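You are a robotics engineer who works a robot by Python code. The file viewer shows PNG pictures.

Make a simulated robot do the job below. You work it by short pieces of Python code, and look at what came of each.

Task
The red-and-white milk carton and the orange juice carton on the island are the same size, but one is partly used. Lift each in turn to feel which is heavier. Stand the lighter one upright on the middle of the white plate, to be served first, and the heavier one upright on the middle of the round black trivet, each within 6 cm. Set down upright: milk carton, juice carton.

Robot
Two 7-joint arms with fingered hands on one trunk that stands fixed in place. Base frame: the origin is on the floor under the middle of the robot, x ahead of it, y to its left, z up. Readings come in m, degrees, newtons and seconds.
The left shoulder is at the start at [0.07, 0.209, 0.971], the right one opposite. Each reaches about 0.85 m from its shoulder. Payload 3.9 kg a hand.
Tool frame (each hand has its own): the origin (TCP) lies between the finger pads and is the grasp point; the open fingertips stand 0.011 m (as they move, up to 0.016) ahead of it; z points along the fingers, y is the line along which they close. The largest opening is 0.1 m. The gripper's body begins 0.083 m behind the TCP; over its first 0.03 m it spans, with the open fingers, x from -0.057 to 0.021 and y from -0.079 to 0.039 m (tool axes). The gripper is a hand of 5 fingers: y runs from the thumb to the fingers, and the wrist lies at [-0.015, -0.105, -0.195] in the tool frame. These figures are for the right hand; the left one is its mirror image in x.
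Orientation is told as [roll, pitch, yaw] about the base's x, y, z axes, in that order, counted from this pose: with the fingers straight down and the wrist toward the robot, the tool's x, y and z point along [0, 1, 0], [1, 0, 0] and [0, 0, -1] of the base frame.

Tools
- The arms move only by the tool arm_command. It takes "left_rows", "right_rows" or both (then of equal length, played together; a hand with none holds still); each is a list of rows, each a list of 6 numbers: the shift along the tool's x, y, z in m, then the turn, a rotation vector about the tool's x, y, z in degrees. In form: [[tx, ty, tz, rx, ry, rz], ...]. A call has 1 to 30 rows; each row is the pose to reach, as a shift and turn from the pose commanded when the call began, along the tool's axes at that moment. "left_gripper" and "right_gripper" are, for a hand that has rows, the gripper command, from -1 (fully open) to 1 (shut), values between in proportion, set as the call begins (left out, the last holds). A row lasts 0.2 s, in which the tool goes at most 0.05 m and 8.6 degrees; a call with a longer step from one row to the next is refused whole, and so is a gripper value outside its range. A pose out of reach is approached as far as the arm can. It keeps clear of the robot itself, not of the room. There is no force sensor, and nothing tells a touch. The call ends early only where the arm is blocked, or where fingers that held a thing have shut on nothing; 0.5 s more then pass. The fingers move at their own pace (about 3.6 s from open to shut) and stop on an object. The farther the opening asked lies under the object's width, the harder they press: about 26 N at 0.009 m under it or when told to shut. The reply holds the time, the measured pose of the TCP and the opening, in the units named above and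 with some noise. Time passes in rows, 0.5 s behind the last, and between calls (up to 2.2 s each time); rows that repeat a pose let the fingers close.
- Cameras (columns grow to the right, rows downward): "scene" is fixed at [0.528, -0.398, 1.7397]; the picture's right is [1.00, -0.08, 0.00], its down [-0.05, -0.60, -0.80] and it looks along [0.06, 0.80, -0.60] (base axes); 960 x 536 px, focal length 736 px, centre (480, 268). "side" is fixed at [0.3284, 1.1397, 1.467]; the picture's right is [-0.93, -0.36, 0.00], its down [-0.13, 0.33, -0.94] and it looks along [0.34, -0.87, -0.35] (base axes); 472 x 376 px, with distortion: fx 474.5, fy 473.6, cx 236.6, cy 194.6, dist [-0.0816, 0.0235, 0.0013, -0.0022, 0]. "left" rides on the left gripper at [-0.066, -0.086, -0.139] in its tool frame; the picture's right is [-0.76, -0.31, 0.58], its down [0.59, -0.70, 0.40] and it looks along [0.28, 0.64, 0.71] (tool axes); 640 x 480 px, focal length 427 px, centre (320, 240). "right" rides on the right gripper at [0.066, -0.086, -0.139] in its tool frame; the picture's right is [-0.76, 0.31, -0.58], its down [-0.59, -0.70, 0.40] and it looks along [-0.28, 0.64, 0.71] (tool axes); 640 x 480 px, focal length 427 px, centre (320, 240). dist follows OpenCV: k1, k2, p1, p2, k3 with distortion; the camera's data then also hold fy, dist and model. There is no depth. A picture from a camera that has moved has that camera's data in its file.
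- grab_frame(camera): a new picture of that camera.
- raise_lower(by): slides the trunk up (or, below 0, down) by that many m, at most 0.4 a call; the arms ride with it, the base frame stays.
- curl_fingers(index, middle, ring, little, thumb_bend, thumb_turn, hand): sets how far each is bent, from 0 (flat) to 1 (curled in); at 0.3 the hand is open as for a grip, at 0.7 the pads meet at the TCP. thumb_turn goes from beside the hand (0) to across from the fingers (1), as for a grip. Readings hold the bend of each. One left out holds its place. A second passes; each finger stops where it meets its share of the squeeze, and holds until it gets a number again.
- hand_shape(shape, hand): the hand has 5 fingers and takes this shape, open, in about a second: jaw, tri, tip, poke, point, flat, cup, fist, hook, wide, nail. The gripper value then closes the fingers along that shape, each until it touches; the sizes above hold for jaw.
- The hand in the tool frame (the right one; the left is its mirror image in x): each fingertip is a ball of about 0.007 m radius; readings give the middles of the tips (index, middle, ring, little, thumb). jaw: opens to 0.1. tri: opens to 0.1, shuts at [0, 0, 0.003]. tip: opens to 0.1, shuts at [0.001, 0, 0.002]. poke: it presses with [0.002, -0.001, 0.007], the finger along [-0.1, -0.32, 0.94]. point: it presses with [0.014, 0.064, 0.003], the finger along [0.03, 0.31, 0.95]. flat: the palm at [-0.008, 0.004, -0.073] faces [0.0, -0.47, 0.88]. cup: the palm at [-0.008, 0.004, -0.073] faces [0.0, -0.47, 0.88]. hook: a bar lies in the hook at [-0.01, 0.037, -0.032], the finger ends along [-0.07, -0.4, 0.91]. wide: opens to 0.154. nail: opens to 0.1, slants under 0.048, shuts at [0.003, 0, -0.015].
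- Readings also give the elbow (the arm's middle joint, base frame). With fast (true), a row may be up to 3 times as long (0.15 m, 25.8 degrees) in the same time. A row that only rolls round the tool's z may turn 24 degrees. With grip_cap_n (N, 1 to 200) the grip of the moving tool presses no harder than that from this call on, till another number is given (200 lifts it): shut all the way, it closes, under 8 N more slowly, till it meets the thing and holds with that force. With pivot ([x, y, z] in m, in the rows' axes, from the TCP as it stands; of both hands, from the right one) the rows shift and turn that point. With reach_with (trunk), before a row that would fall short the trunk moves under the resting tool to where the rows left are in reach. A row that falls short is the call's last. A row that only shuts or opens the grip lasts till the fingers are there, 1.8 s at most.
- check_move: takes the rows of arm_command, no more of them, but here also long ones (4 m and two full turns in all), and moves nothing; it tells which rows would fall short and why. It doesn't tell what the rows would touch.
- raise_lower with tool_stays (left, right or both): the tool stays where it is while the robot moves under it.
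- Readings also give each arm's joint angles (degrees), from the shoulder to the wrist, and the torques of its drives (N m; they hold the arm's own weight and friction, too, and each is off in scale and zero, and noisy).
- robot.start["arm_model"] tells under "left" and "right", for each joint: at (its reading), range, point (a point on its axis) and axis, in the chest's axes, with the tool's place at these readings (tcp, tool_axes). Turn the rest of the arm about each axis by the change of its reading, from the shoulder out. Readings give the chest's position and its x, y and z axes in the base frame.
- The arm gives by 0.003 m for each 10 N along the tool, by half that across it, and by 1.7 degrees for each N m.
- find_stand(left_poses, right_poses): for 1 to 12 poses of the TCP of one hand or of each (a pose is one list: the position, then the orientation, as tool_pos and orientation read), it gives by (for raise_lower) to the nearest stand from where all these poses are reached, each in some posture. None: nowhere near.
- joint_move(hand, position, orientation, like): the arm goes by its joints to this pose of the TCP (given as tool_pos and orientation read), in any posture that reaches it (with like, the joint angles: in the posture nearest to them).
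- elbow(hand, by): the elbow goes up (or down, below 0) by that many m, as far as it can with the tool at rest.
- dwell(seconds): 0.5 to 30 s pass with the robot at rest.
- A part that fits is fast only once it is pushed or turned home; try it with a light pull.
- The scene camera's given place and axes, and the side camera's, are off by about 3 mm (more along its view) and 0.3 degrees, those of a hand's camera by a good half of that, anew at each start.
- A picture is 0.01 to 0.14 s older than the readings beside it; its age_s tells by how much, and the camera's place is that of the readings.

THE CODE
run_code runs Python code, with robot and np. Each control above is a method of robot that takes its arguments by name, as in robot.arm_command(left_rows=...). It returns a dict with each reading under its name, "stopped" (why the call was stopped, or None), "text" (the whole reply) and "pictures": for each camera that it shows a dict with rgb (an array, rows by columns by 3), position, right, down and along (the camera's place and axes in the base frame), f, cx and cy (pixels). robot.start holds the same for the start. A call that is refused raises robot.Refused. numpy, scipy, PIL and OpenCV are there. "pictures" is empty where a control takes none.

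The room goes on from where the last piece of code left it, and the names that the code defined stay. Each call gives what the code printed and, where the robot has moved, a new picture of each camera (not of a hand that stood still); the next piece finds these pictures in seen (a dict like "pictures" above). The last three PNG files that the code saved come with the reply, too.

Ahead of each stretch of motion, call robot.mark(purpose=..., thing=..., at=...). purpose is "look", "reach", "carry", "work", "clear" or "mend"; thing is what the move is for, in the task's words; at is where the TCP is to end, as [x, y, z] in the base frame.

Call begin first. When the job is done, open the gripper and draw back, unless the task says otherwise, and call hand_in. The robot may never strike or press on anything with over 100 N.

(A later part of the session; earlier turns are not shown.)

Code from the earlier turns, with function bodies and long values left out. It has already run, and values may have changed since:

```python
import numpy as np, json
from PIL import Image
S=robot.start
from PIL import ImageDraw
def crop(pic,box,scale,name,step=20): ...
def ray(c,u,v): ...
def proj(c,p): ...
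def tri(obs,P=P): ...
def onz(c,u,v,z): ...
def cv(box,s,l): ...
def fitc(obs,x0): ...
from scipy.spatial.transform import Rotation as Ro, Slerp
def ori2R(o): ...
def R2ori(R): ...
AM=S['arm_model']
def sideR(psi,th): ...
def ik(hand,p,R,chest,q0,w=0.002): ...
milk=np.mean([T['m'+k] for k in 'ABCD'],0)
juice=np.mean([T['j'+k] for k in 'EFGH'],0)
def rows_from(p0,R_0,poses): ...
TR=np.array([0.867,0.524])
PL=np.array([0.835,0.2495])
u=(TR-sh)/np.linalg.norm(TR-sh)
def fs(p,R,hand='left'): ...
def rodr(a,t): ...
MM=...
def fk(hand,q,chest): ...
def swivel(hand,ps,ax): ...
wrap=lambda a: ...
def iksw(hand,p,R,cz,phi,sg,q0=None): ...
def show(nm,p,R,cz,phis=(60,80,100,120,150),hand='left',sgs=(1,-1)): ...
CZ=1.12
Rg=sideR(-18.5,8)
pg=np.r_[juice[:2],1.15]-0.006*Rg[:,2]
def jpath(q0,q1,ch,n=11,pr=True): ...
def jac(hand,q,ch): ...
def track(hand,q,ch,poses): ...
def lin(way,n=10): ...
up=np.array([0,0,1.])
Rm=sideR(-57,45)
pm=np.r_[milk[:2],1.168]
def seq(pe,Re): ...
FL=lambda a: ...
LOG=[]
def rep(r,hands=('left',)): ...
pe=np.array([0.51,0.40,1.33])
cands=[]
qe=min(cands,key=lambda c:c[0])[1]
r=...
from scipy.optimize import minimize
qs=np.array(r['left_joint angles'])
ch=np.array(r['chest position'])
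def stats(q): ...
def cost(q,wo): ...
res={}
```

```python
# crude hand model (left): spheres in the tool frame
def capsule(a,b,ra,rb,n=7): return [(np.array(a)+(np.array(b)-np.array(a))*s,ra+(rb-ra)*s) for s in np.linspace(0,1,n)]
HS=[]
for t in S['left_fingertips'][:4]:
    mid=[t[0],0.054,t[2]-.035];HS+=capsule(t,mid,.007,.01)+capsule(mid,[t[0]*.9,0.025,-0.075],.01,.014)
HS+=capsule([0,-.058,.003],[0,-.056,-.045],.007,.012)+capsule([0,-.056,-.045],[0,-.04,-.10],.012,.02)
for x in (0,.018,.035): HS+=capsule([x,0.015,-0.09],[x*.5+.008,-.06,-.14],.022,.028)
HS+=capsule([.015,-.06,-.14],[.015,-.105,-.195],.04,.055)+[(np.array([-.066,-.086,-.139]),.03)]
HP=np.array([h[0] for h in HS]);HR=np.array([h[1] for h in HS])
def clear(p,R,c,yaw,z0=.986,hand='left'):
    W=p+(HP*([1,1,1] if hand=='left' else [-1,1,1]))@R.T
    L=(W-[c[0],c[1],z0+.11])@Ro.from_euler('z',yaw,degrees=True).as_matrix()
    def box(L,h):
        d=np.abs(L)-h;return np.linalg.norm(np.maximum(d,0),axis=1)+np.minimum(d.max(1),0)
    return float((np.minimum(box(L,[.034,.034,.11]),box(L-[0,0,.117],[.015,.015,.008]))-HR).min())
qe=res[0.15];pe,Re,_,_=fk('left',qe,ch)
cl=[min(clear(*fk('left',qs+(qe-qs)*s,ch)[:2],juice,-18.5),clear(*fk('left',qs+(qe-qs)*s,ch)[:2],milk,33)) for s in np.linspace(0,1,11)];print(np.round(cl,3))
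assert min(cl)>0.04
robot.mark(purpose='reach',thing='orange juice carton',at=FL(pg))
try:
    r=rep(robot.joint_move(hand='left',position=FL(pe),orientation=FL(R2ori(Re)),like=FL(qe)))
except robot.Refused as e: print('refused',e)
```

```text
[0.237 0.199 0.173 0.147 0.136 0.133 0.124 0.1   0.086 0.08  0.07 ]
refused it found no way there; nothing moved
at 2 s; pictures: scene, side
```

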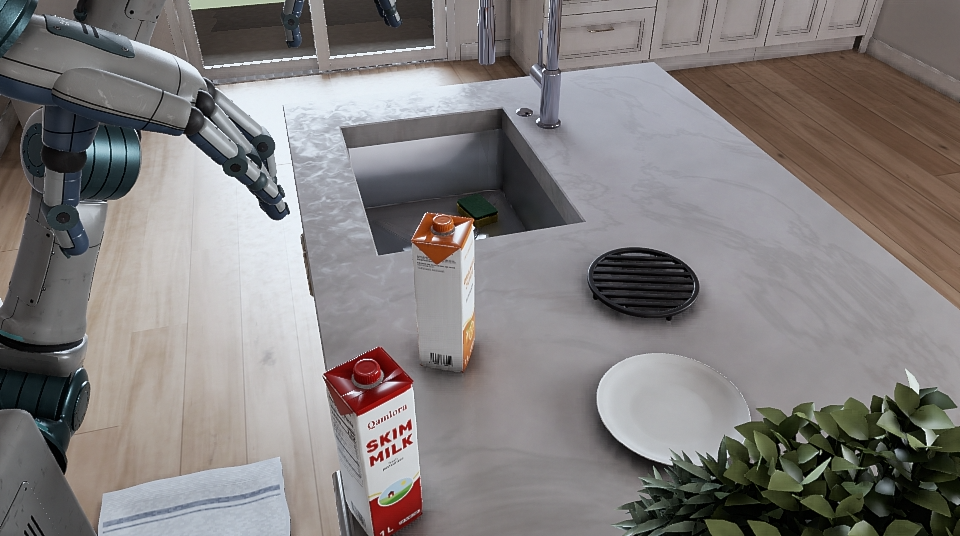

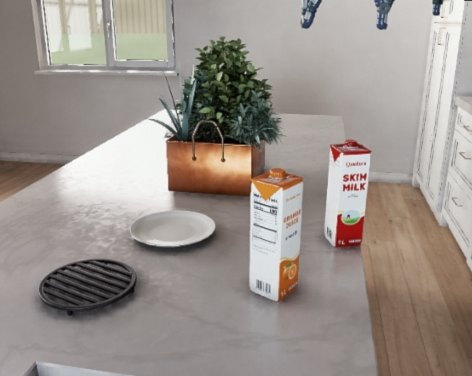

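```python
pL=np.array(r['left_tool_pos']);RL=ori2R(r['left_orientation'])
def segd(p,a,b):
    t=np.clip((p-a)@(b-a)/((b-a)@(b-a)),0,1);return np.linalg.norm(p-a-t*(b-a))
for s in np.linspace(0,1,11):
    q=qs+(qe-qs)*s;p,R,ps,ax=fk('left',q,ch);c=p+R@[-.066,-.086,-.139]
    print(np.round(q),round(segd(c,ps[3],ps[5]),3),np.round(ps[3],2),np.round(ps[5],2),round(swivel('left',ps,ax)))
def chk(poses,p0=None,R_0=None,hand='left'):
    t=robot.check_move(**{hand+'_rows':rows_from(pL if p0 is None else p0,RL if R_0 is None else R_0,poses)})['text'];return t.split(hand+' fingertips')[0].strip()
jp=[fk('left',qs+(qe-qs)*s,ch)[:2] for s in np.linspace(0,1,21)[1:]]
tail=[(np.array([.50,.405,1.28]),Rg),(pg,Rg),(pg+.04*up,Rg),(np.r_[TR-.022*u,1.19],sideR(-7,8)),(np.r_[TR-.022*u,1.168],sideR(-7,8))]
print(chk(jp));print(chk(jp+tail));print(chk(tail))
print(chk([s[1:] for s in seq(*tail[0])]))
```

```text
[ 163.   24.   42.   23.  -11. -138.   59.] 0.094 [0.17 0.31 1.37] [0.34 0.37 1.66] 108
[ 162.   32.   42.   33.  -11. -121.   50.] 0.098 [0.17 0.35 1.36] [0.38 0.41 1.62] 103
[ 162.   41.   43.   44.  -10. -103.   40.] 0.1 [0.16 0.38 1.33] [0.4  0.44 1.57] 99
[161.  50.  44.  54. -10. -85.  31.] 0.1 [0.16 0.41 1.31] [0.42 0.47 1.51] 95
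[161.  58.  45.  65.  -9. -67.  21.] 0.1 [0.15 0.44 1.28] [0.43 0.48 1.46] 91
[160.  67.  46.  76.  -9. -49.  12.] 0.1 [0.13 0.47 1.24] [0.43 0.48 1.41] 87
[160.  75.  47.  86.  -8. -31.   2.] 0.1 [0.12 0.48 1.2 ] [0.42 0.47 1.36] 82
[159.  84.  48.  97.  -8. -14.  -7.] 0.1 [0.11 0.49 1.16] [0.41 0.46 1.32] 77
[159.  93.  49. 107.  -7.   4. -17.] 0.1 [0.09 0.5  1.12] [0.39 0.44 1.28] 73
[158. 101.  50. 118.  -7.  22. -27.] 0.1 [0.08 0.5  1.08] [0.36 0.42 1.25] 68
[158. 110.  50. 128.  -7.  40. -36.] 0.1 [0.06 0.49 1.04] [0.33 0.39 1.22] 63
every row is in reach
every row is in reach
every row is in reach
every row is in reach
at 2 s; pictures: scene, side
```

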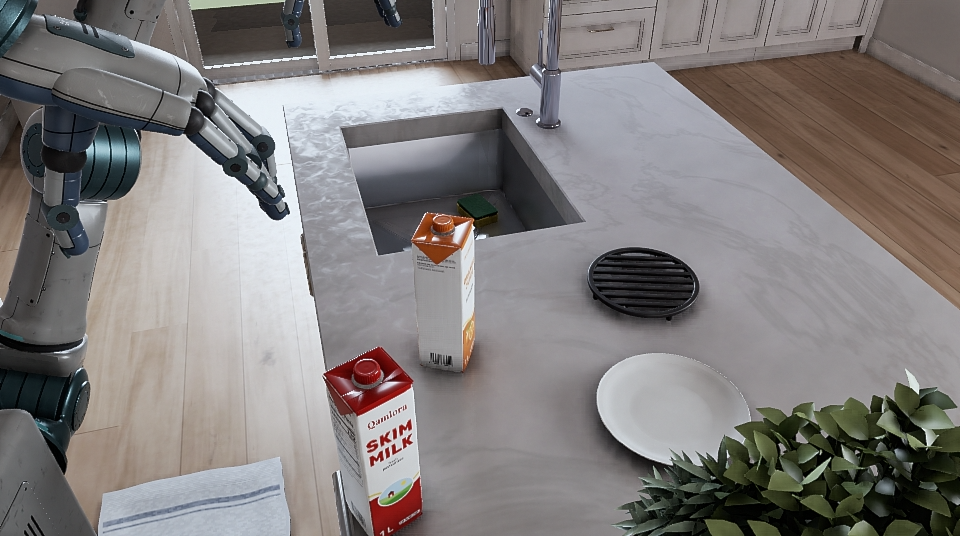

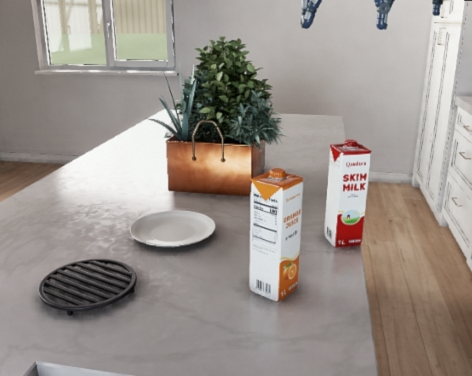

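```python
a7=MM['left']['R'].T@MM['left']['a'][6];wv=np.array([.015,-.105,-.195]);print(a7)
def roll7(p,R,deg):
    R2=R@Ro.from_rotvec(a7*deg,degrees=True).as_matrix();return p+R@wv-R2@wv,R2
for nm,pre in (('flip',jp),('direct',[])):
    for deg in (60,-60):
        print(nm,deg,chk(pre+tail[:2]+[roll7(pg,Rg,deg*k/3) for k in (1,2,3)]))
o=track('left',qs,ch,lin([(pL,RL)]+tail));print([(np.round(x[0]),round(x[1],4),round(x[2])) for x in o[9::10]])
o=track('left',qs,ch,lin([(pL,RL)]+jp+tail,2))
for x in o[1::2]:print(np.round(x[0]),round(x[1],4),round(x[2]))
```

```text
[ 0.     -0.6018 -0.7986]
flip 60 every row is in reach
flip -60 every row is in reach
direct 60 left hand would fall short: row 4, 5 (row 4: joint 1, 7 at its end (1 is at the shoulder); short by 0.006 m and 11.0 degrees; another posture of the arm reaches the last pose; with reach_with the robot looks for a place from which the rows are in reach)
direct -60 every row is in reach
[(array([ 164.,  107.,   59.,  132., -110.,  -83.,  150.]), np.float64(0.0), 58), (array([ 155.,  117.,   43.,  136., -140.,  -67.,  155.]), np.float64(0.0), 62), (array([ 159.,  112.,   46.,  135., -131.,  -72.,  155.]), np.float64(0.0), 64), (array([ 102.,   38.,   76.,   31., -136.,  -30.,  157.]), np.float64(0.0), 99), (array([ 101.,   39.,   76.,   34., -141.,  -30.,  163.]), np.float64(0.0), 100)]
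[ 162.   28.   44.   28.  -12. -130.   55.] 0.0 104
[ 161.   33.   46.   33.  -13. -122.   51.] 0.0 100
[ 160.   38.   48.   39.  -14. -113.   47.] 0.0 96
[ 159.   43.   50.   44.  -15. -105.   43.] 0.0 93
[158.  47.  52.  49. -16. -96.  38.] 0.0 90
[157.  52.  54.  54. -16. -87.  34.] 0.0 88
[155.  56.  56.  60. -17. -79.  30.] 0.0 85
[154.  61.  57.  65. -17. -70.  26.] 0.0 83
[152.  65.  59.  70. -18. -60.  22.] 0.0 81
[151.  70.  60.  76. -18. -51.  17.] 0.0 80
[149.  74.  61.  81. -18. -42.  13.] 0.0 78
[147.  78.  62.  86. -17. -33.   9.] 0.0 77
[146.  81.  63.  91. -17. -23.   4.] 0.0 76
[144.  85.  64.  97. -16. -14.  -0.] 0.0 75
[143.  89.  65. 102. -14.  -5.  -6.] 0.0 74
[146.  92.  62. 107. -16.   4.  -8.] 0.0 73
[143.  96.  63. 112. -15.  14. -13.] 0.0 73
[142.  99.  64. 118. -14.  22. -17.] 0.0 72
[140. 103.  65. 123. -13.  31. -21.] 0.0 71
[139. 106.  66. 128. -11.  40. -25.] 0.0 70
[132. 104.  87. 132.  28.  76. -69.] 0.0 67
[124. 109.  69. 136.   4.  62. -45.] 0.0 78
[126. 106.  74. 135.  12.  65. -52.] 0.0 76
[104.  38.  71.  31.  32.  29. -36.] 0.0 104
[102.  39.  70.  34.  26.  29. -30.] 0.0 104
at 2 s; pictures: scene, side
```

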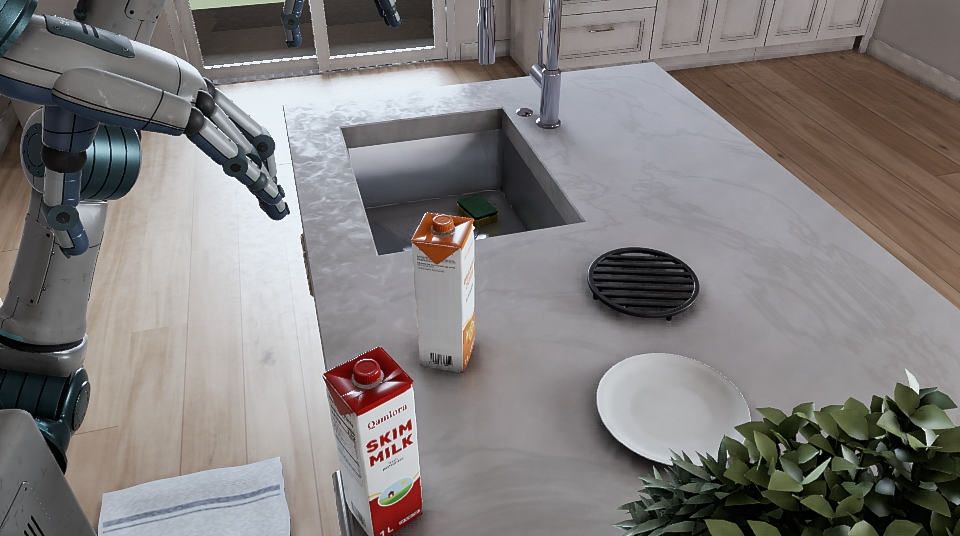

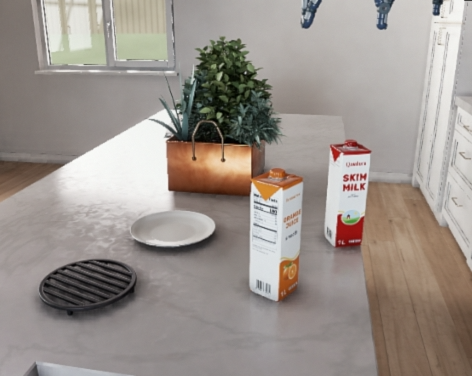

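```python
def resample(dense,vmax=.035,wmax=7.5,ease=(2,3)):
    Pp=np.array([d[0] for d in dense]);RR=Ro.from_matrix([d[1] for d in dense])
    dl=np.linalg.norm(np.diff(Pp,axis=0),axis=1)/vmax;da=np.degrees((RR[1:]*RR[:-1].inv()).magnitude())/wmax
    c=np.r_[0,np.cumsum((dl**4+da**4)**.25+1e-9)]
    for n in range(2,200):
        k=np.arange(n);w=np.minimum(1,np.minimum((k+1)/(ease[0]+1),(n-k)/(ease[1]+1)))
        if w.sum()>=c[-1]:break
    s=np.minimum(np.cumsum(w)/w.sum()*c[-1],c[-1]);sl=Slerp(c,RR)
    return [(np.array([np.interp(x,c,Pp[:,i]) for i in range(3)]),sl(x).as_matrix()) for x in s]
def chaikin(W,n=5):
    W=np.array(W,float)
    for _ in range(n):
        if len(W)<3: W=np.array([W[0],(W[0]+W[1])/2,W[1]])
        Q=np.empty((2*(len(W)-1),W.shape[1]));Q[0::2]=.75*W[:-1]+.25*W[1:];Q[1::2]=.25*W[:-1]+.75*W[1:]
        W=np.vstack([W[:1],Q,W[-1:]])
    return W
ppre=np.array([.505,.404,1.275])
qpre=track('left',qe,ch,lin([(pe,Re),(ppre,Rg)]))[-1][0]
Q=chaikin([qs,qs+(qe-qs)*.6,qe,qpre])
dense=[fk('left',q,ch)[:2] for q in Q];dense[0]=(pL,RL);dense[-1]=(ppre,Rg)
poses=resample(dense,wmax=8,ease=(1,2));print(len(poses))
print(np.round([clear(p,R,juice,-18.5) for p,R in poses],3))
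o=track('left',qs,ch,poses);print([int(x[0][5]) for x in o],np.round(o[-1][0]))
t1=chk(poses+[(pg,Rg),roll7(pg,Rg,30),roll7(pg,Rg,60)]);print(t1)
print(np.round([clear(p,R,juice,-18.5) for p,R in lin([(ppre,Rg),(pg,Rg)])],3))
CMD={'left':(pL,RL),'right':(np.array(r['right_tool_pos']),ori2R(r['right_orientation']))}
def go(poses,hand='left',**kw):
    global r
    r=robot.arm_command(**{hand+'_rows':rows_from(*CMD[hand],poses)},**kw);CMD[hand]=poses[-1];rep(r,(hand,))
    e=np.array(r[hand+'_tool_pos'])-poses[-1][0];ea=Ro.from_matrix(ori2R(r[hand+'_orientation'])@poses[-1][1].T).as_rotvec(degrees=True)
    print('   err',e,ea)
    extra=[l for l in r['text'].split('\n') if not l.startswith(('left_','right_','t:','chest','trunk travel'))];print('  ',extra)
    return r
if t1=='every row is in reach':
    robot.mark(purpose='reach',thing='orange juice carton',at=FL(pg))
    go(poses)
```

```text
24
[0.227 0.21  0.196 0.185 0.17  0.156 0.145 0.138 0.134 0.133 0.133 0.126 0.111 0.099 0.09  0.084 0.083 0.083 0.081 0.08  0.073 0.056 0.046 0.042]
[-135, -127, -120, -111, -103, -94, -85, -75, -65, -55, -44, -34, -23, -12, 0, 9, 20, 31, 41, 51, 60, 69, 74, 77] [142. 104.  77. 131.  25.  77. -71.]
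every row is in reach
[0.031 0.022 0.017 0.016 0.013 0.012 0.012 0.011 0.01  0.008]
t 7.7 stopped None chest [-0.0, 0.0003, 1.1218]
   left tool_pos [0.5044, 0.4004, 1.2748]
   left orientation [-82.0, -0.1, 71.3]
   left width 0.0998
   left bend [0.3, 0.3, 0.3, 0.3, 0.3, 0.98]
   left joint angles [133.2, 103.7, 85.1, 131.6, 26.4, 75.6, -68.6]
   left joint torques [5.44, -7.28, 7.57, -0.83, -0.87, -1.13, -0.09]
   left elbow [0.0469, 0.496, 1.0921]
   err [-0.0006 -0.0036 -0.0002] [ 0.0948 -0.0319 -0.2   ]
   ["left joints allow a turn about the tool's z of: [310.0, -290.0]"]
at 8 s; pictures: scene, left, side
```

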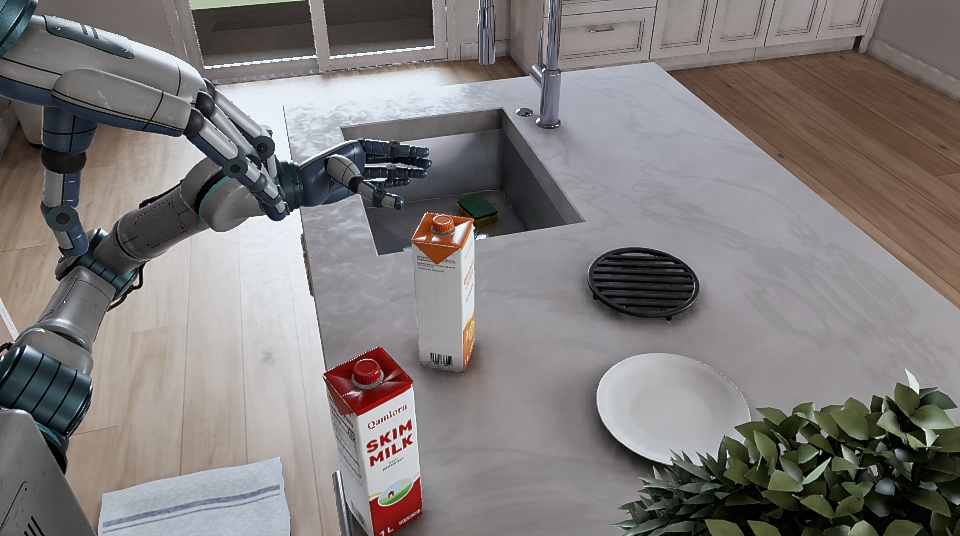

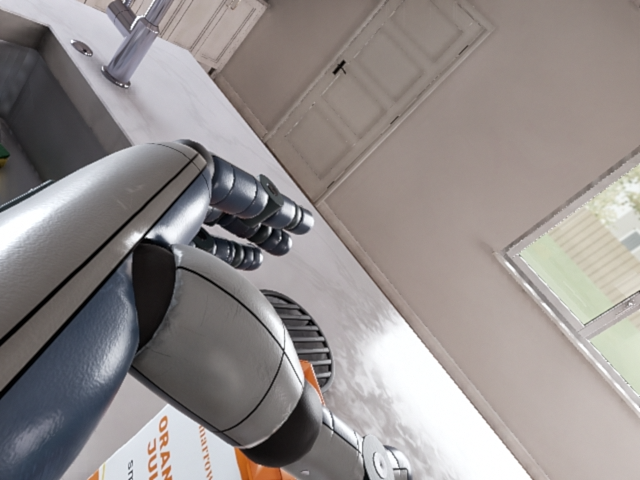

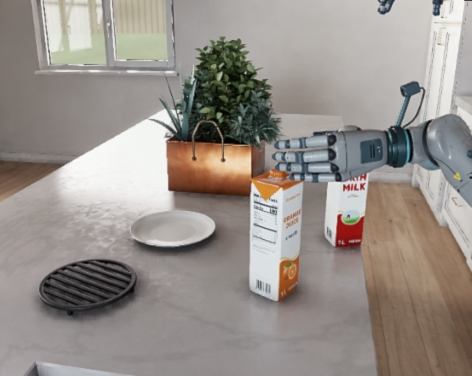

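```python
def boxpts(c,Rb,h=.219,w=.033):
    return np.array([c+Rb@[sx*w,sy*w,z] for z in (0,h) for sx,sy in ((-1,-1),(-1,1),(1,1),(1,-1))])
ED=[(0,1),(1,2),(2,3),(3,0),(4,5),(5,6),(6,7),(7,4),(0,4),(1,5),(2,6),(3,7)]
Rz=lambda a:Ro.from_euler('z',a,degrees=True).as_matrix()
def overlay(pic,box,scale,name,boxes=(),pts=()):
    crop(pic,box,scale,name);im=Image.open(name);d=ImageDraw.Draw(im)
    f=lambda p:tuple((proj(pic,p)-box[:2]+.5)*scale)
    for B in boxes:
        for a,b in ED:d.line([f(B[a]),f(B[b])],fill=(0,255,255))
    for p in pts:
        x,y=f(p);d.ellipse([x-3,y-3,x+3,y+3],outline=(255,0,255))
    im.save(name)
def tips(r,h='left'): return np.array(r[h+'_tool_pos'])+np.array(r[h+'_fingertips'])@ori2R(r[h+'_orientation']).T
JB=boxpts(np.r_[juice[:2],.987],Rz(-18.5));MB=boxpts(np.r_[milk[:2],.986],Rz(33))
overlay(seen['scene'],(330,110,510,385),3.5,'a.png',[JB],tips(r))
overlay(seen['left'],(60,180,440,480),2.5,'b.png',[JB],tips(r))
overlay(seen['side'],(230,110,400,315),4.5,'c.png',[JB,MB],tips(r))
print(fk('left',r['left_joint angles'],np.array(r['chest position']))[0], seen['left']['position']-Rg@[-.066,-.086,-.139])
c=robot.check_move(left_rows=[[0,0,0,0,0,0]]);print(c['text']);print(tips(r))
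```

```text
[0.5039 0.4017 1.2769] [0.5037 0.401  1.2757]
every row is in reach
left fingertips at the last pose, as now bent (base frame): [[0.522, 0.454, 1.281], [0.524, 0.456, 1.264], [0.519, 0.459, 1.248], [0.496, 0.462, 1.236], [0.488, 0.347, 1.275]]
[[0.5232 0.4523 1.2807]
 [0.5253 0.4537 1.2631]
 [0.5198 0.4569 1.247 ]
 [0.4962 0.4603 1.2351]
 [0.4889 0.3446 1.2746]]
at 8 s; pictures: scene, side, a.png, b.png, c.png
```

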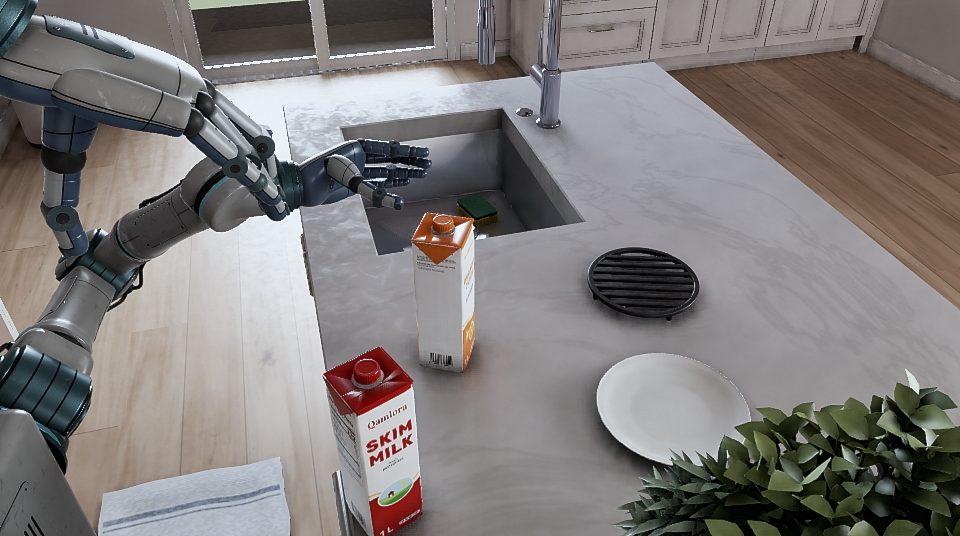

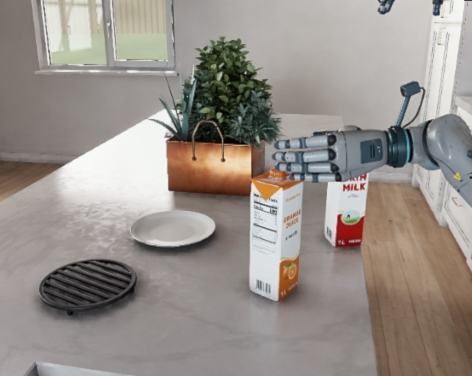

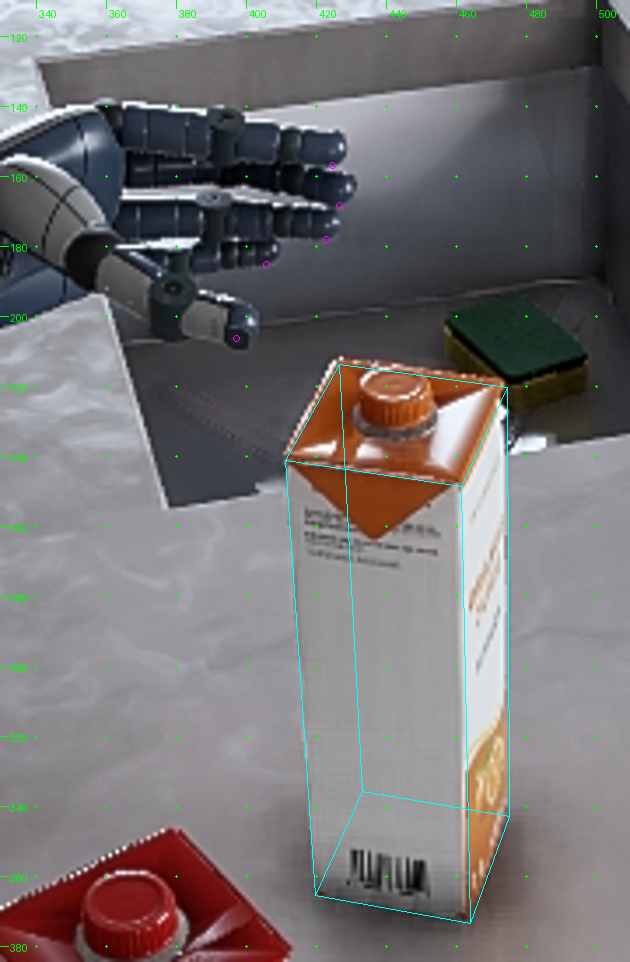

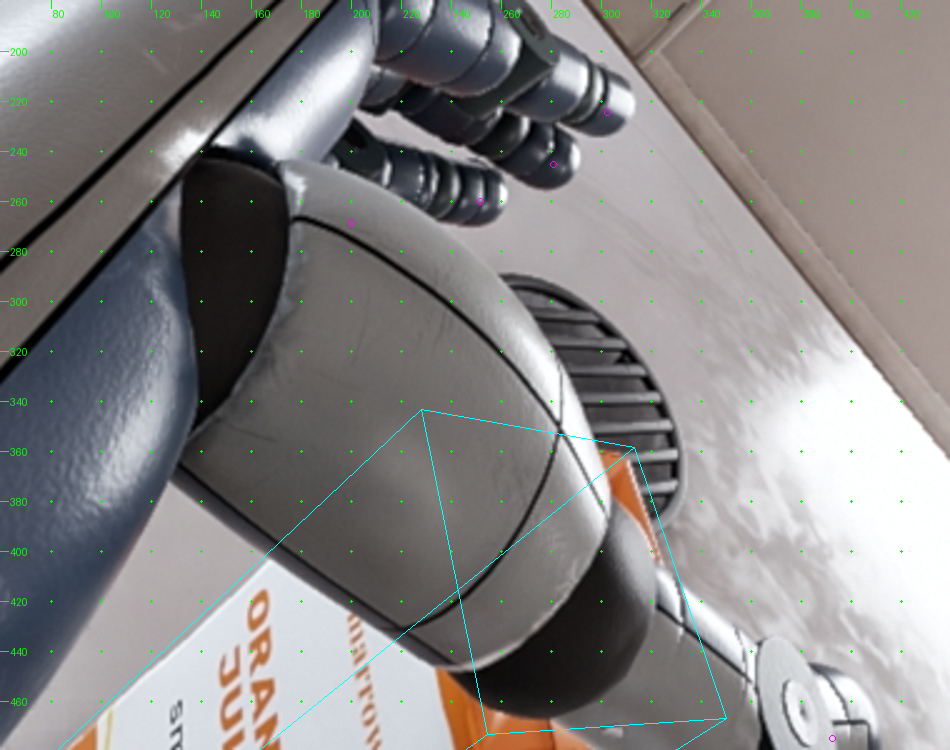

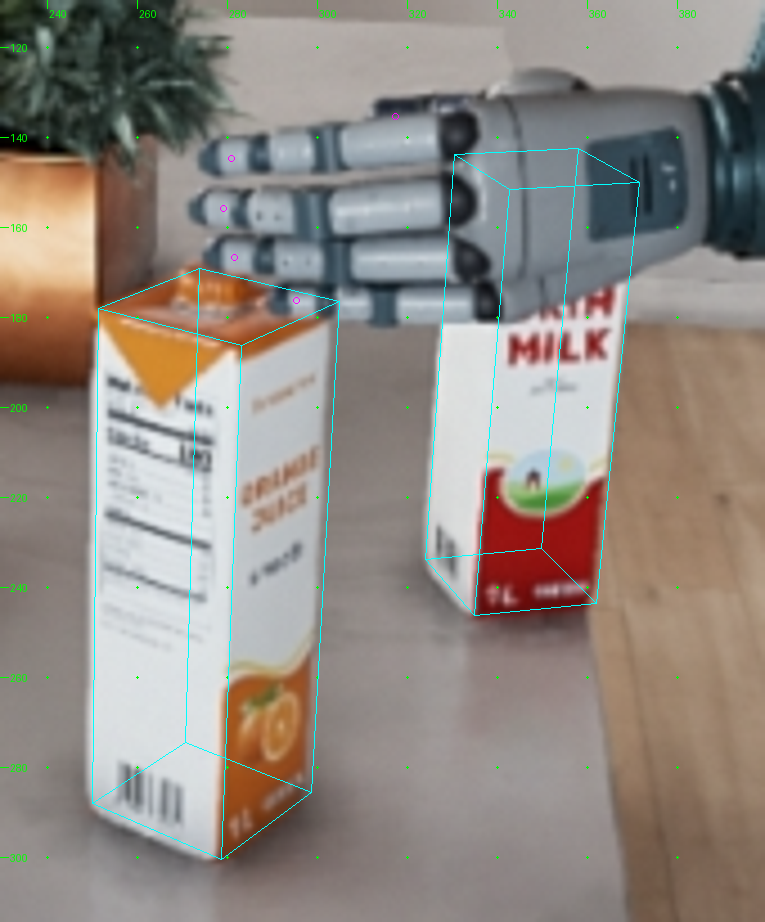

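```python
def path(way,hand='left',**kw):
    # way: list of (p,R) after the present commanded pose; corners are rounded
    p0,R_0=CMD[hand];W=[np.r_[p0,0,0,0]]+[np.r_[p,Ro.from_matrix(R@R_0.T).as_rotvec()] for p,R in way]
    D=chaikin(W);return resample([(d[:3],Ro.from_rotvec(d[3:]).as_matrix()@R_0) for d in D],**kw)
CMD['left']=(np.array([.5038,.4018,1.2757]),Rg)
pg=np.r_[juice[:2],1.145]-0.005*Rg[:,2]
poses=path([(pg-.03*Rg[:,2]+.02*up,Rg),(pg,Rg)],vmax=.028,ease=(1,3));print(len(poses),np.round([clear(p,R,juice,-18.5) for p,R in poses],3))
t1=chk(poses,*CMD['left']);print(t1);assert t1=='every row is in reach'
robot.mark(purpose='reach',thing='orange juice carton',at=FL(pg))
rj0=go(poses)
overlay(robot.grab_frame(camera='scene')['pictures']['scene'],(330,170,510,385),4,'a.png',[JB],tips(r))
```

```text
8 [0.032 0.018 0.015 0.014 0.013 0.012 0.011 0.008]
every row is in reach
t 9.7 stopped None chest [0.0016, 0.0002, 1.1209]
   left tool_pos [0.5394, 0.3943, 1.1455]
   left orientation [-82.2, -0.1, 71.4]
   left width 0.0998
   left bend [0.3, 0.3, 0.3, 0.3, 0.3, 0.98]
   left joint angles [123.4, 108.4, 68.0, 135.8, 3.8, 60.7, -44.7]
   left joint torques [5.11, -6.44, 8.39, 0.66, -0.95, -0.7, -0.13]
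   left elbow [0.0193, 0.4902, 1.0757]
   err [ 0.0008  0.0016 -0.0002] [ 0.0312 -0.2214 -0.1002]
   ["left joints allow a turn about the tool's z of: [60.0, -310.0]"]
at 10 s; pictures: scene, left, side, a.png
```

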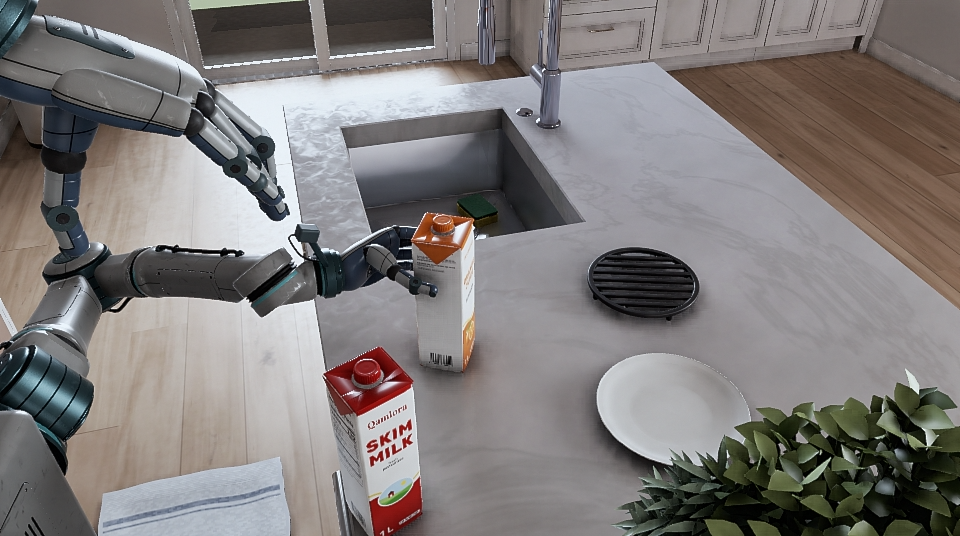

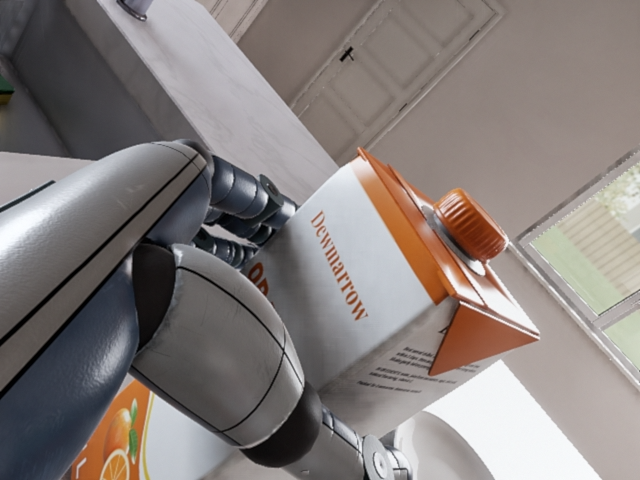

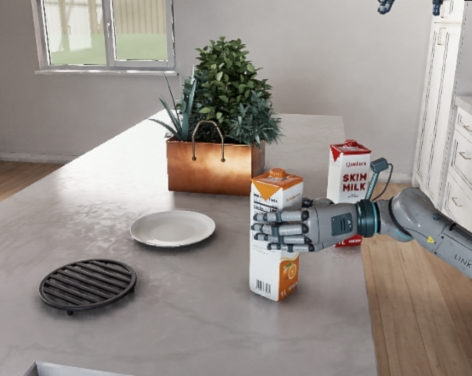

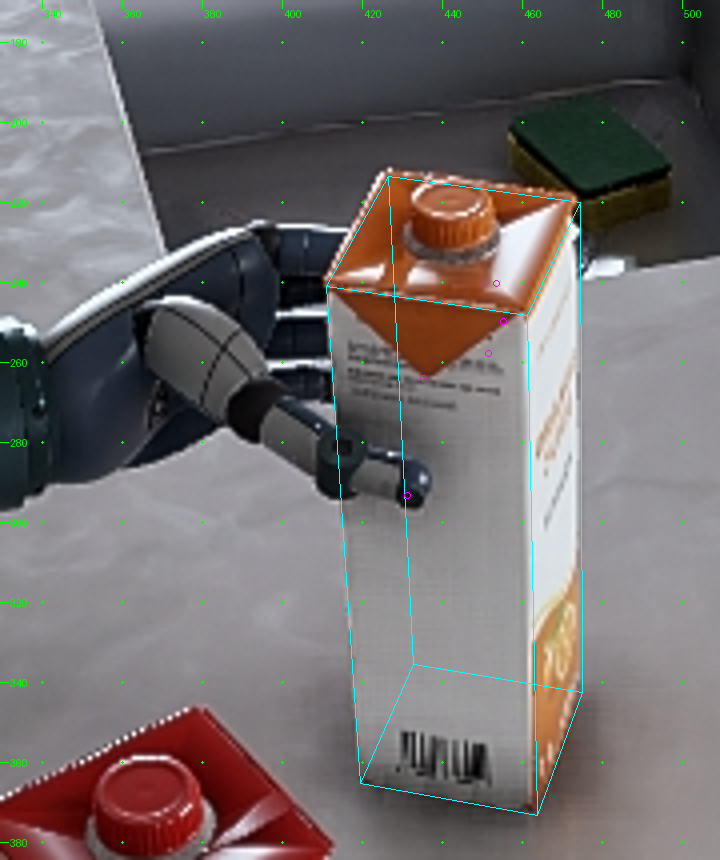

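```python
rj1=go([(pg,Rg)],left_gripper=1)
print(r['left_fingertips'])
overlay(robot.grab_frame(camera='scene')['pictures']['scene'],(330,170,510,385),4,'a.png',[JB],tips(r))
overlay(robot.grab_frame(camera='side')['pictures']['side'],(230,130,400,315),4.5,'c.png',[JB,MB],tips(r))
```

```text
t 12.0 stopped None chest [0.0014, 0.0001, 1.1209]
   left tool_pos [0.5391, 0.3923, 1.1459]
   left orientation [-82.1, -0.2, 71.2]
   left width 0.0576
   left bend [0.48, 0.48, 0.49, 0.51, 0.45, 0.99]
   left joint angles [123.4, 108.5, 68.1, 135.8, 4.0, 60.4, -45.0]
   left joint torques [5.35, -5.57, 8.78, 0.3, -1.06, -0.53, 0.11]
   left elbow [0.0193, 0.4902, 1.0757]
   err [ 0.0005 -0.0004  0.0002] [ 0.1575 -0.1587 -0.3002]
   ["left joints allow a turn about the tool's z of: [60.0, -310.0]"]
[[-0.0059, 0.035, 0.0038], [0.0107, 0.0357, 0.0046], [0.0289, 0.0346, 0.0009], [0.0427, 0.0345, -0.0125], [-0.0006, -0.0416, 0.0041]]
at 12 s; pictures: scene, left, side, a.png, c.png
```

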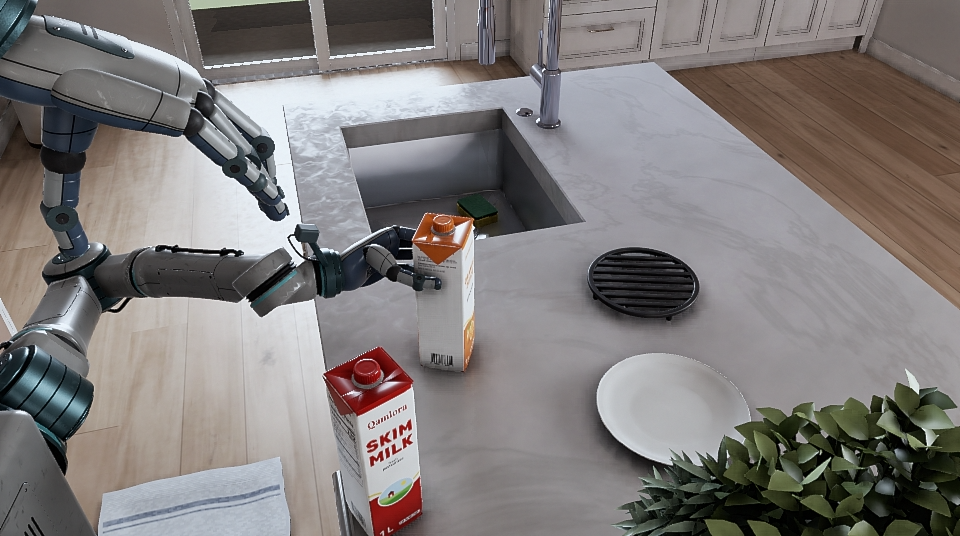

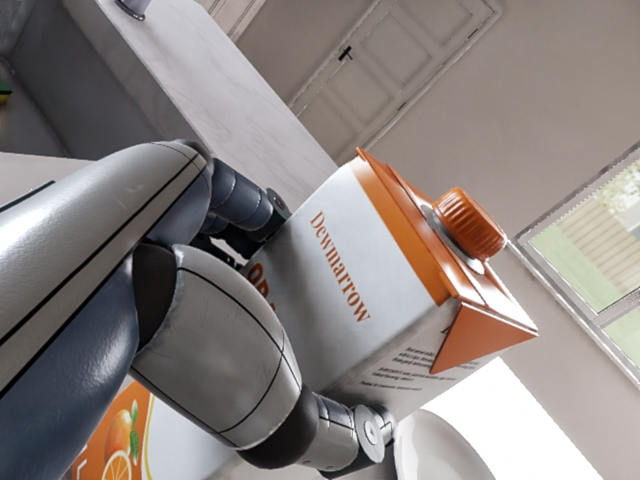

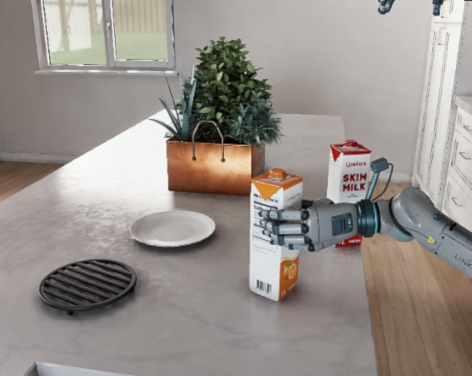

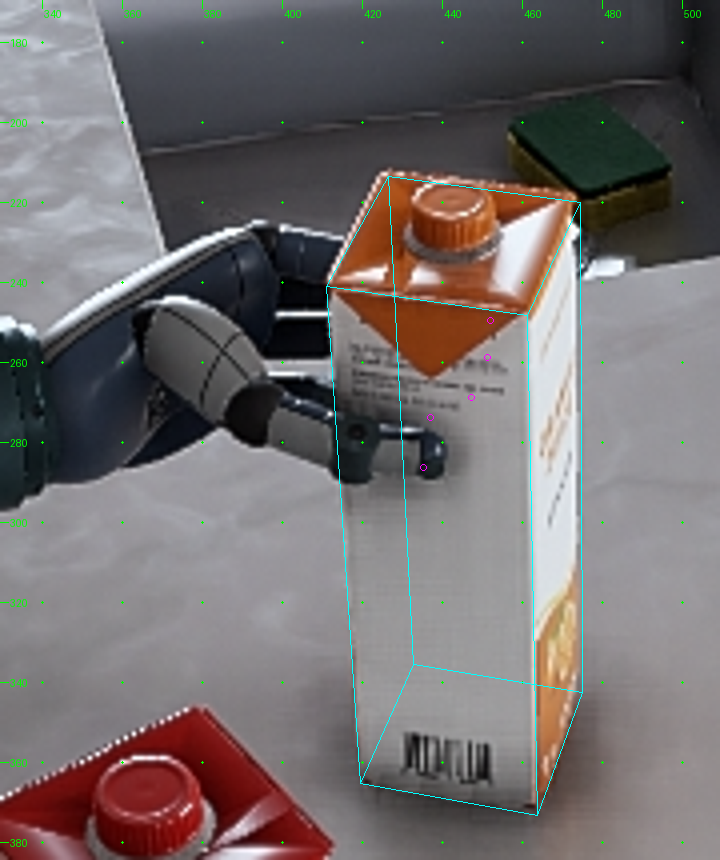

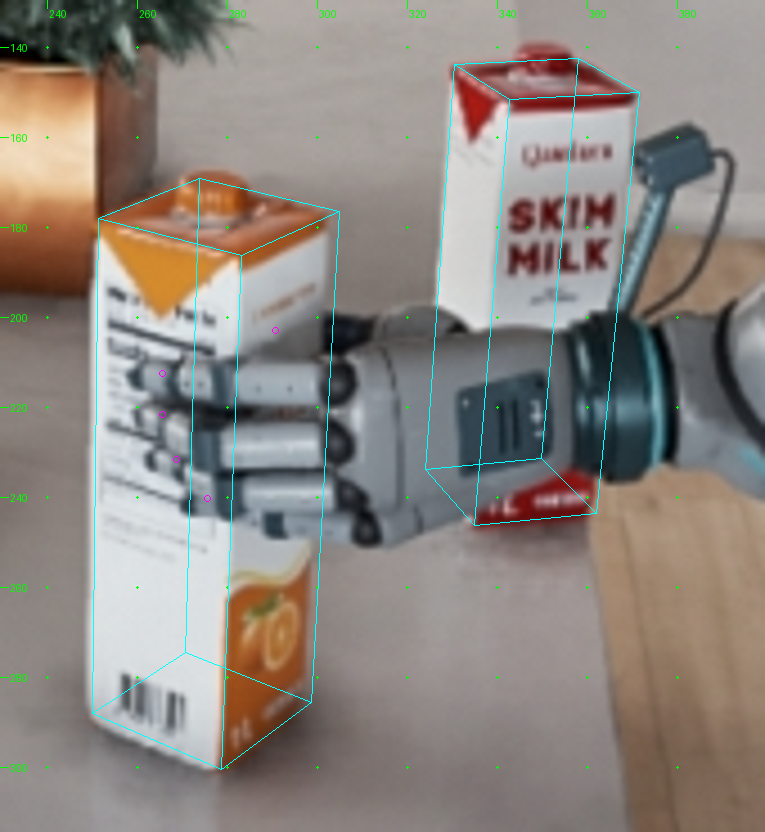

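```python
pjl=pg+.045*up
robot.mark(purpose='work',thing='orange juice carton (lift to feel its weight)',at=FL(pjl))
rj2=go([(pg+h*up,Rg) for h in (.005,.015,.028,.04,.045)])
rj3=rep(robot.dwell(seconds=0.5))
def gz(r,h='left'):
    p,R,J,ps,ax=jac(h,np.array(r[h+'_joint angles']),np.array(r['chest position']));c=p+.005*R[:,2]
    return 9.81*np.cross(ax,c-ps)[:,2]
tq=lambda r,h='left':np.array(r[h+'_joint torques'])
g=gz(rj2);print('per kg',g)
for base in (tq(rj0),tq(rj1),.65*tq(rj0)+.35*tq(LOG[1])):
    d=(tq(rj2)+tq(rj3))/2-base;print(d,d/g,d@g/(g@g))
JB2=JB+.045*up
overlay(robot.grab_frame(camera='scene')['pictures']['scene'],(330,150,510,385),4,'a.png',[JB2],tips(r))
overlay(robot.grab_frame(camera='side')['pictures']['side'],(230,120,400,315),4.5,'c.png',[JB2,MB],tips(r))
```

```text
t 14.1 stopped None chest [0.0012, 0.0008, 1.1207]
   left tool_pos [0.5391, 0.3938, 1.1903]
   left orientation [-81.7, 0.1, 71.4]
   left width 0.0552
   left bend [0.47, 0.48, 0.48, 0.47, 0.46, 1.0]
   left joint angles [126.1, 105.6, 74.1, 134.3, 12.3, 65.4, -52.4]
   left joint torques [11.4, -7.43, 14.02, -0.07, -2.49, -2.27, 0.32]
   left elbow [0.033, 0.4946, 1.0858]
   err [ 0.0005  0.0011 -0.0004] [ 0.0006  0.3162 -0.1003]
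   ["left joints allow a turn about the tool's z of: [80.0, -300.0]"]
t 14.6 stopped None chest [0.0013, 0.0009, 1.1207]
   left tool_pos [0.5394, 0.3941, 1.1903]
   left orientation [-81.9, 0.1, 71.5]
   left width 0.0552
   left bend [0.47, 0.48, 0.48, 0.49, 0.46, 1.0]
   left joint angles [126.1, 105.6, 74.1, 134.3, 12.3, 65.3, -52.4]
   left joint torques [11.06, -7.64, 13.8, 0.05, -2.57, -2.33, 0.32]
   left elbow [0.033, 0.4946, 1.0858]
per kg [ 4.6341 -1.0551  4.8532  0.0107 -1.3499 -1.2366  0.3653]
[ 6.12  -1.095  5.52  -0.67  -1.58  -1.6    0.45 ] [  1.3206   1.0378   1.1374 -62.8295   1.1705   1.2939   1.2318] 1.2206006275599393
[ 5.88  -1.965  5.13  -0.31  -1.47  -1.77   0.21 ] [  1.2689   1.8624   1.057  -29.0704   1.089    1.4313   0.5748] 1.178101563986091
[ 6.0045 -0.801   5.807  -0.1485 -1.608  -1.4495  0.436 ] [  1.2957   0.7592   1.1965 -13.9256   1.1912   1.1722   1.1935] 1.228651932699958
at 15 s; pictures: scene, left, side, a.png, c.png
```

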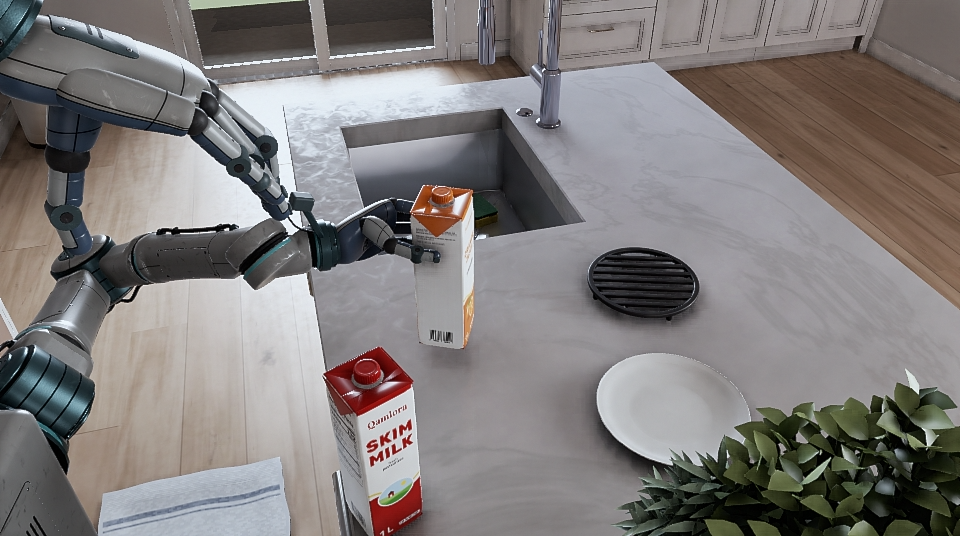

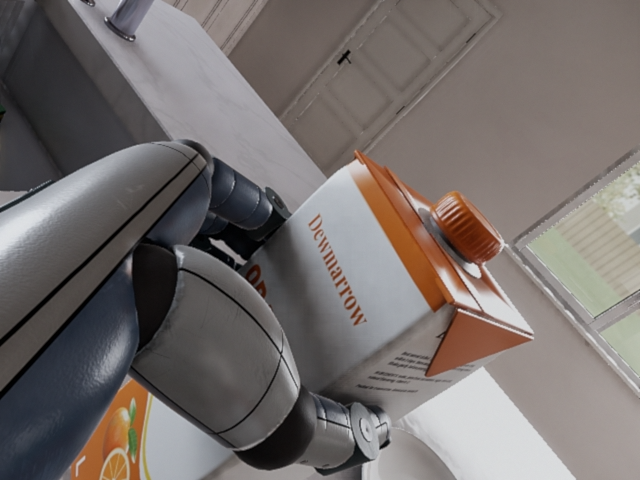

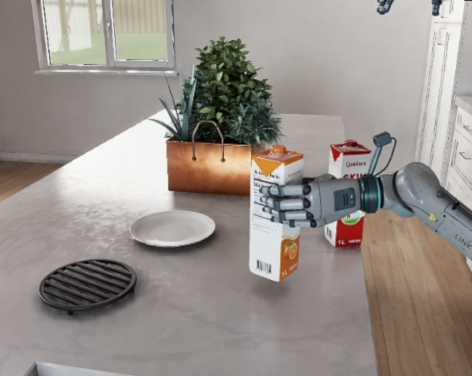

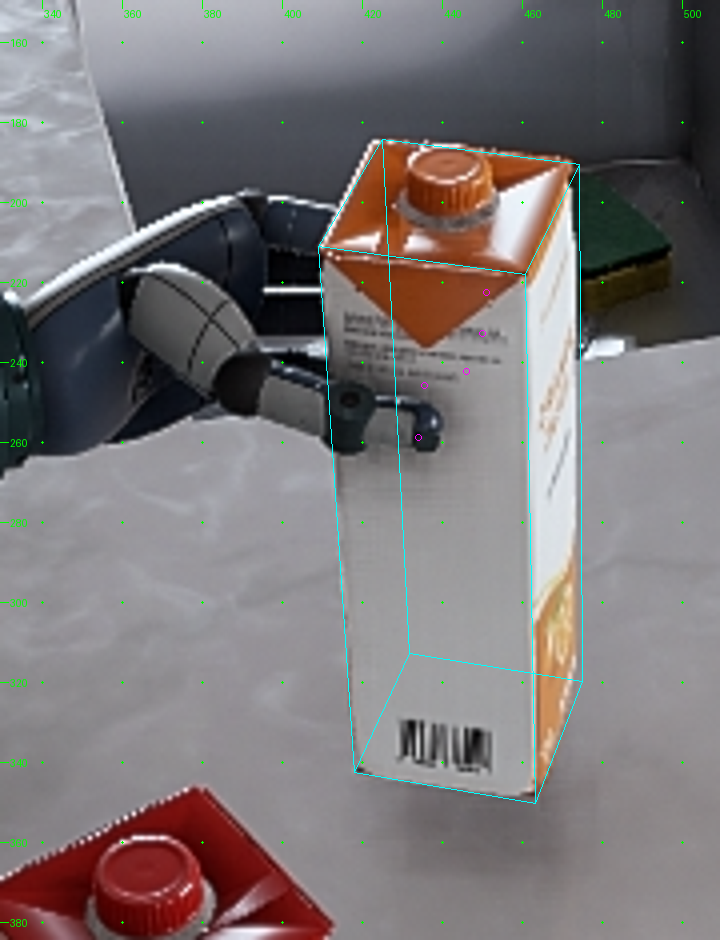

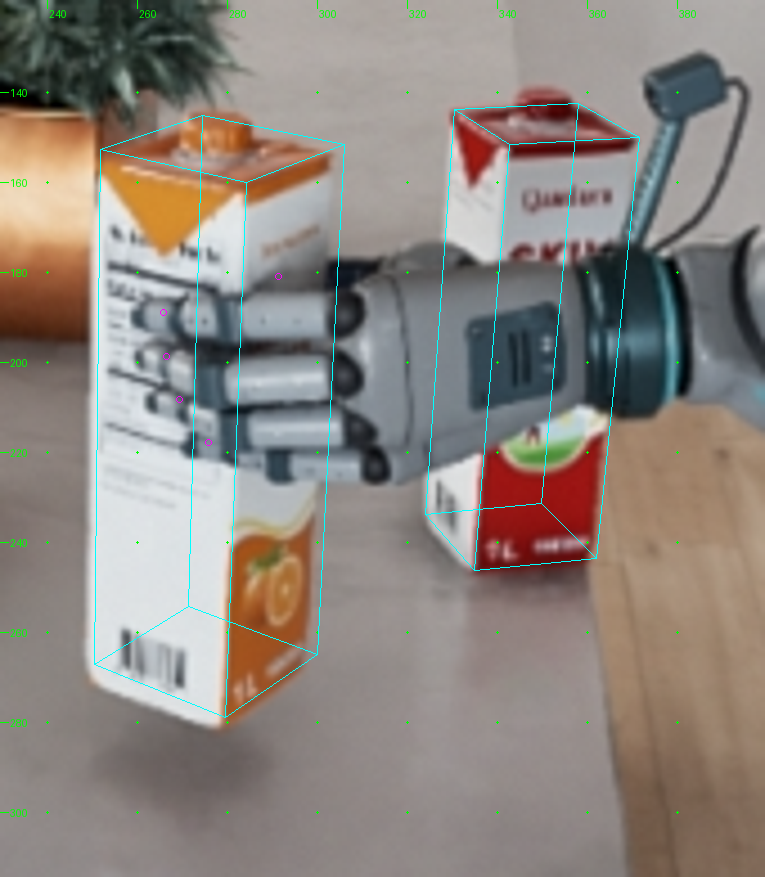

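```python
robot.mark(purpose='carry',thing='orange juice carton (back to its place after weighing)',at=FL(pg+.001*up))
rj4=go([(pg+h*up,Rg) for h in (.039,.027,.015,.007,.003,.001)])
d=tq(rj4)-tq(rj0);load=d@gz(rj4)/(gz(rj4)@gz(rj4));print('load kg',load)
if load<0.5:
    robot.mark(purpose='clear',thing='orange juice carton',at=FL(pg+.001*up))
    rj5=go([CMD['left']],left_gripper=-1)
overlay(robot.grab_frame(camera='scene')['pictures']['scene'],(330,170,510,385),4,'a.png',[JB],tips(r))
```

```text
t 16.2 stopped None chest [0.0012, 0.0009, 1.1208]
   left tool_pos [0.5378, 0.3921, 1.1462]
   left orientation [-81.9, -0.1, 71.3]
   left width 0.0554
   left bend [0.47, 0.48, 0.48, 0.41, 0.46, 1.0]
   left joint angles [123.7, 108.8, 68.4, 136.4, 4.3, 61.3, -45.6]
   left joint torques [9.84, -6.78, 13.27, 1.13, -2.45, -1.98, 0.32]
   left elbow [0.021, 0.492, 1.075]
   err [-0.0008 -0.0006 -0.0005] [ 0.1267  0.0629 -0.1999]
   ["left joints allow a turn about the tool's z of: [60.0, -310.0]"]
load kg 1.0089287072948678
at 16 s; pictures: scene, left, side, a.png
```

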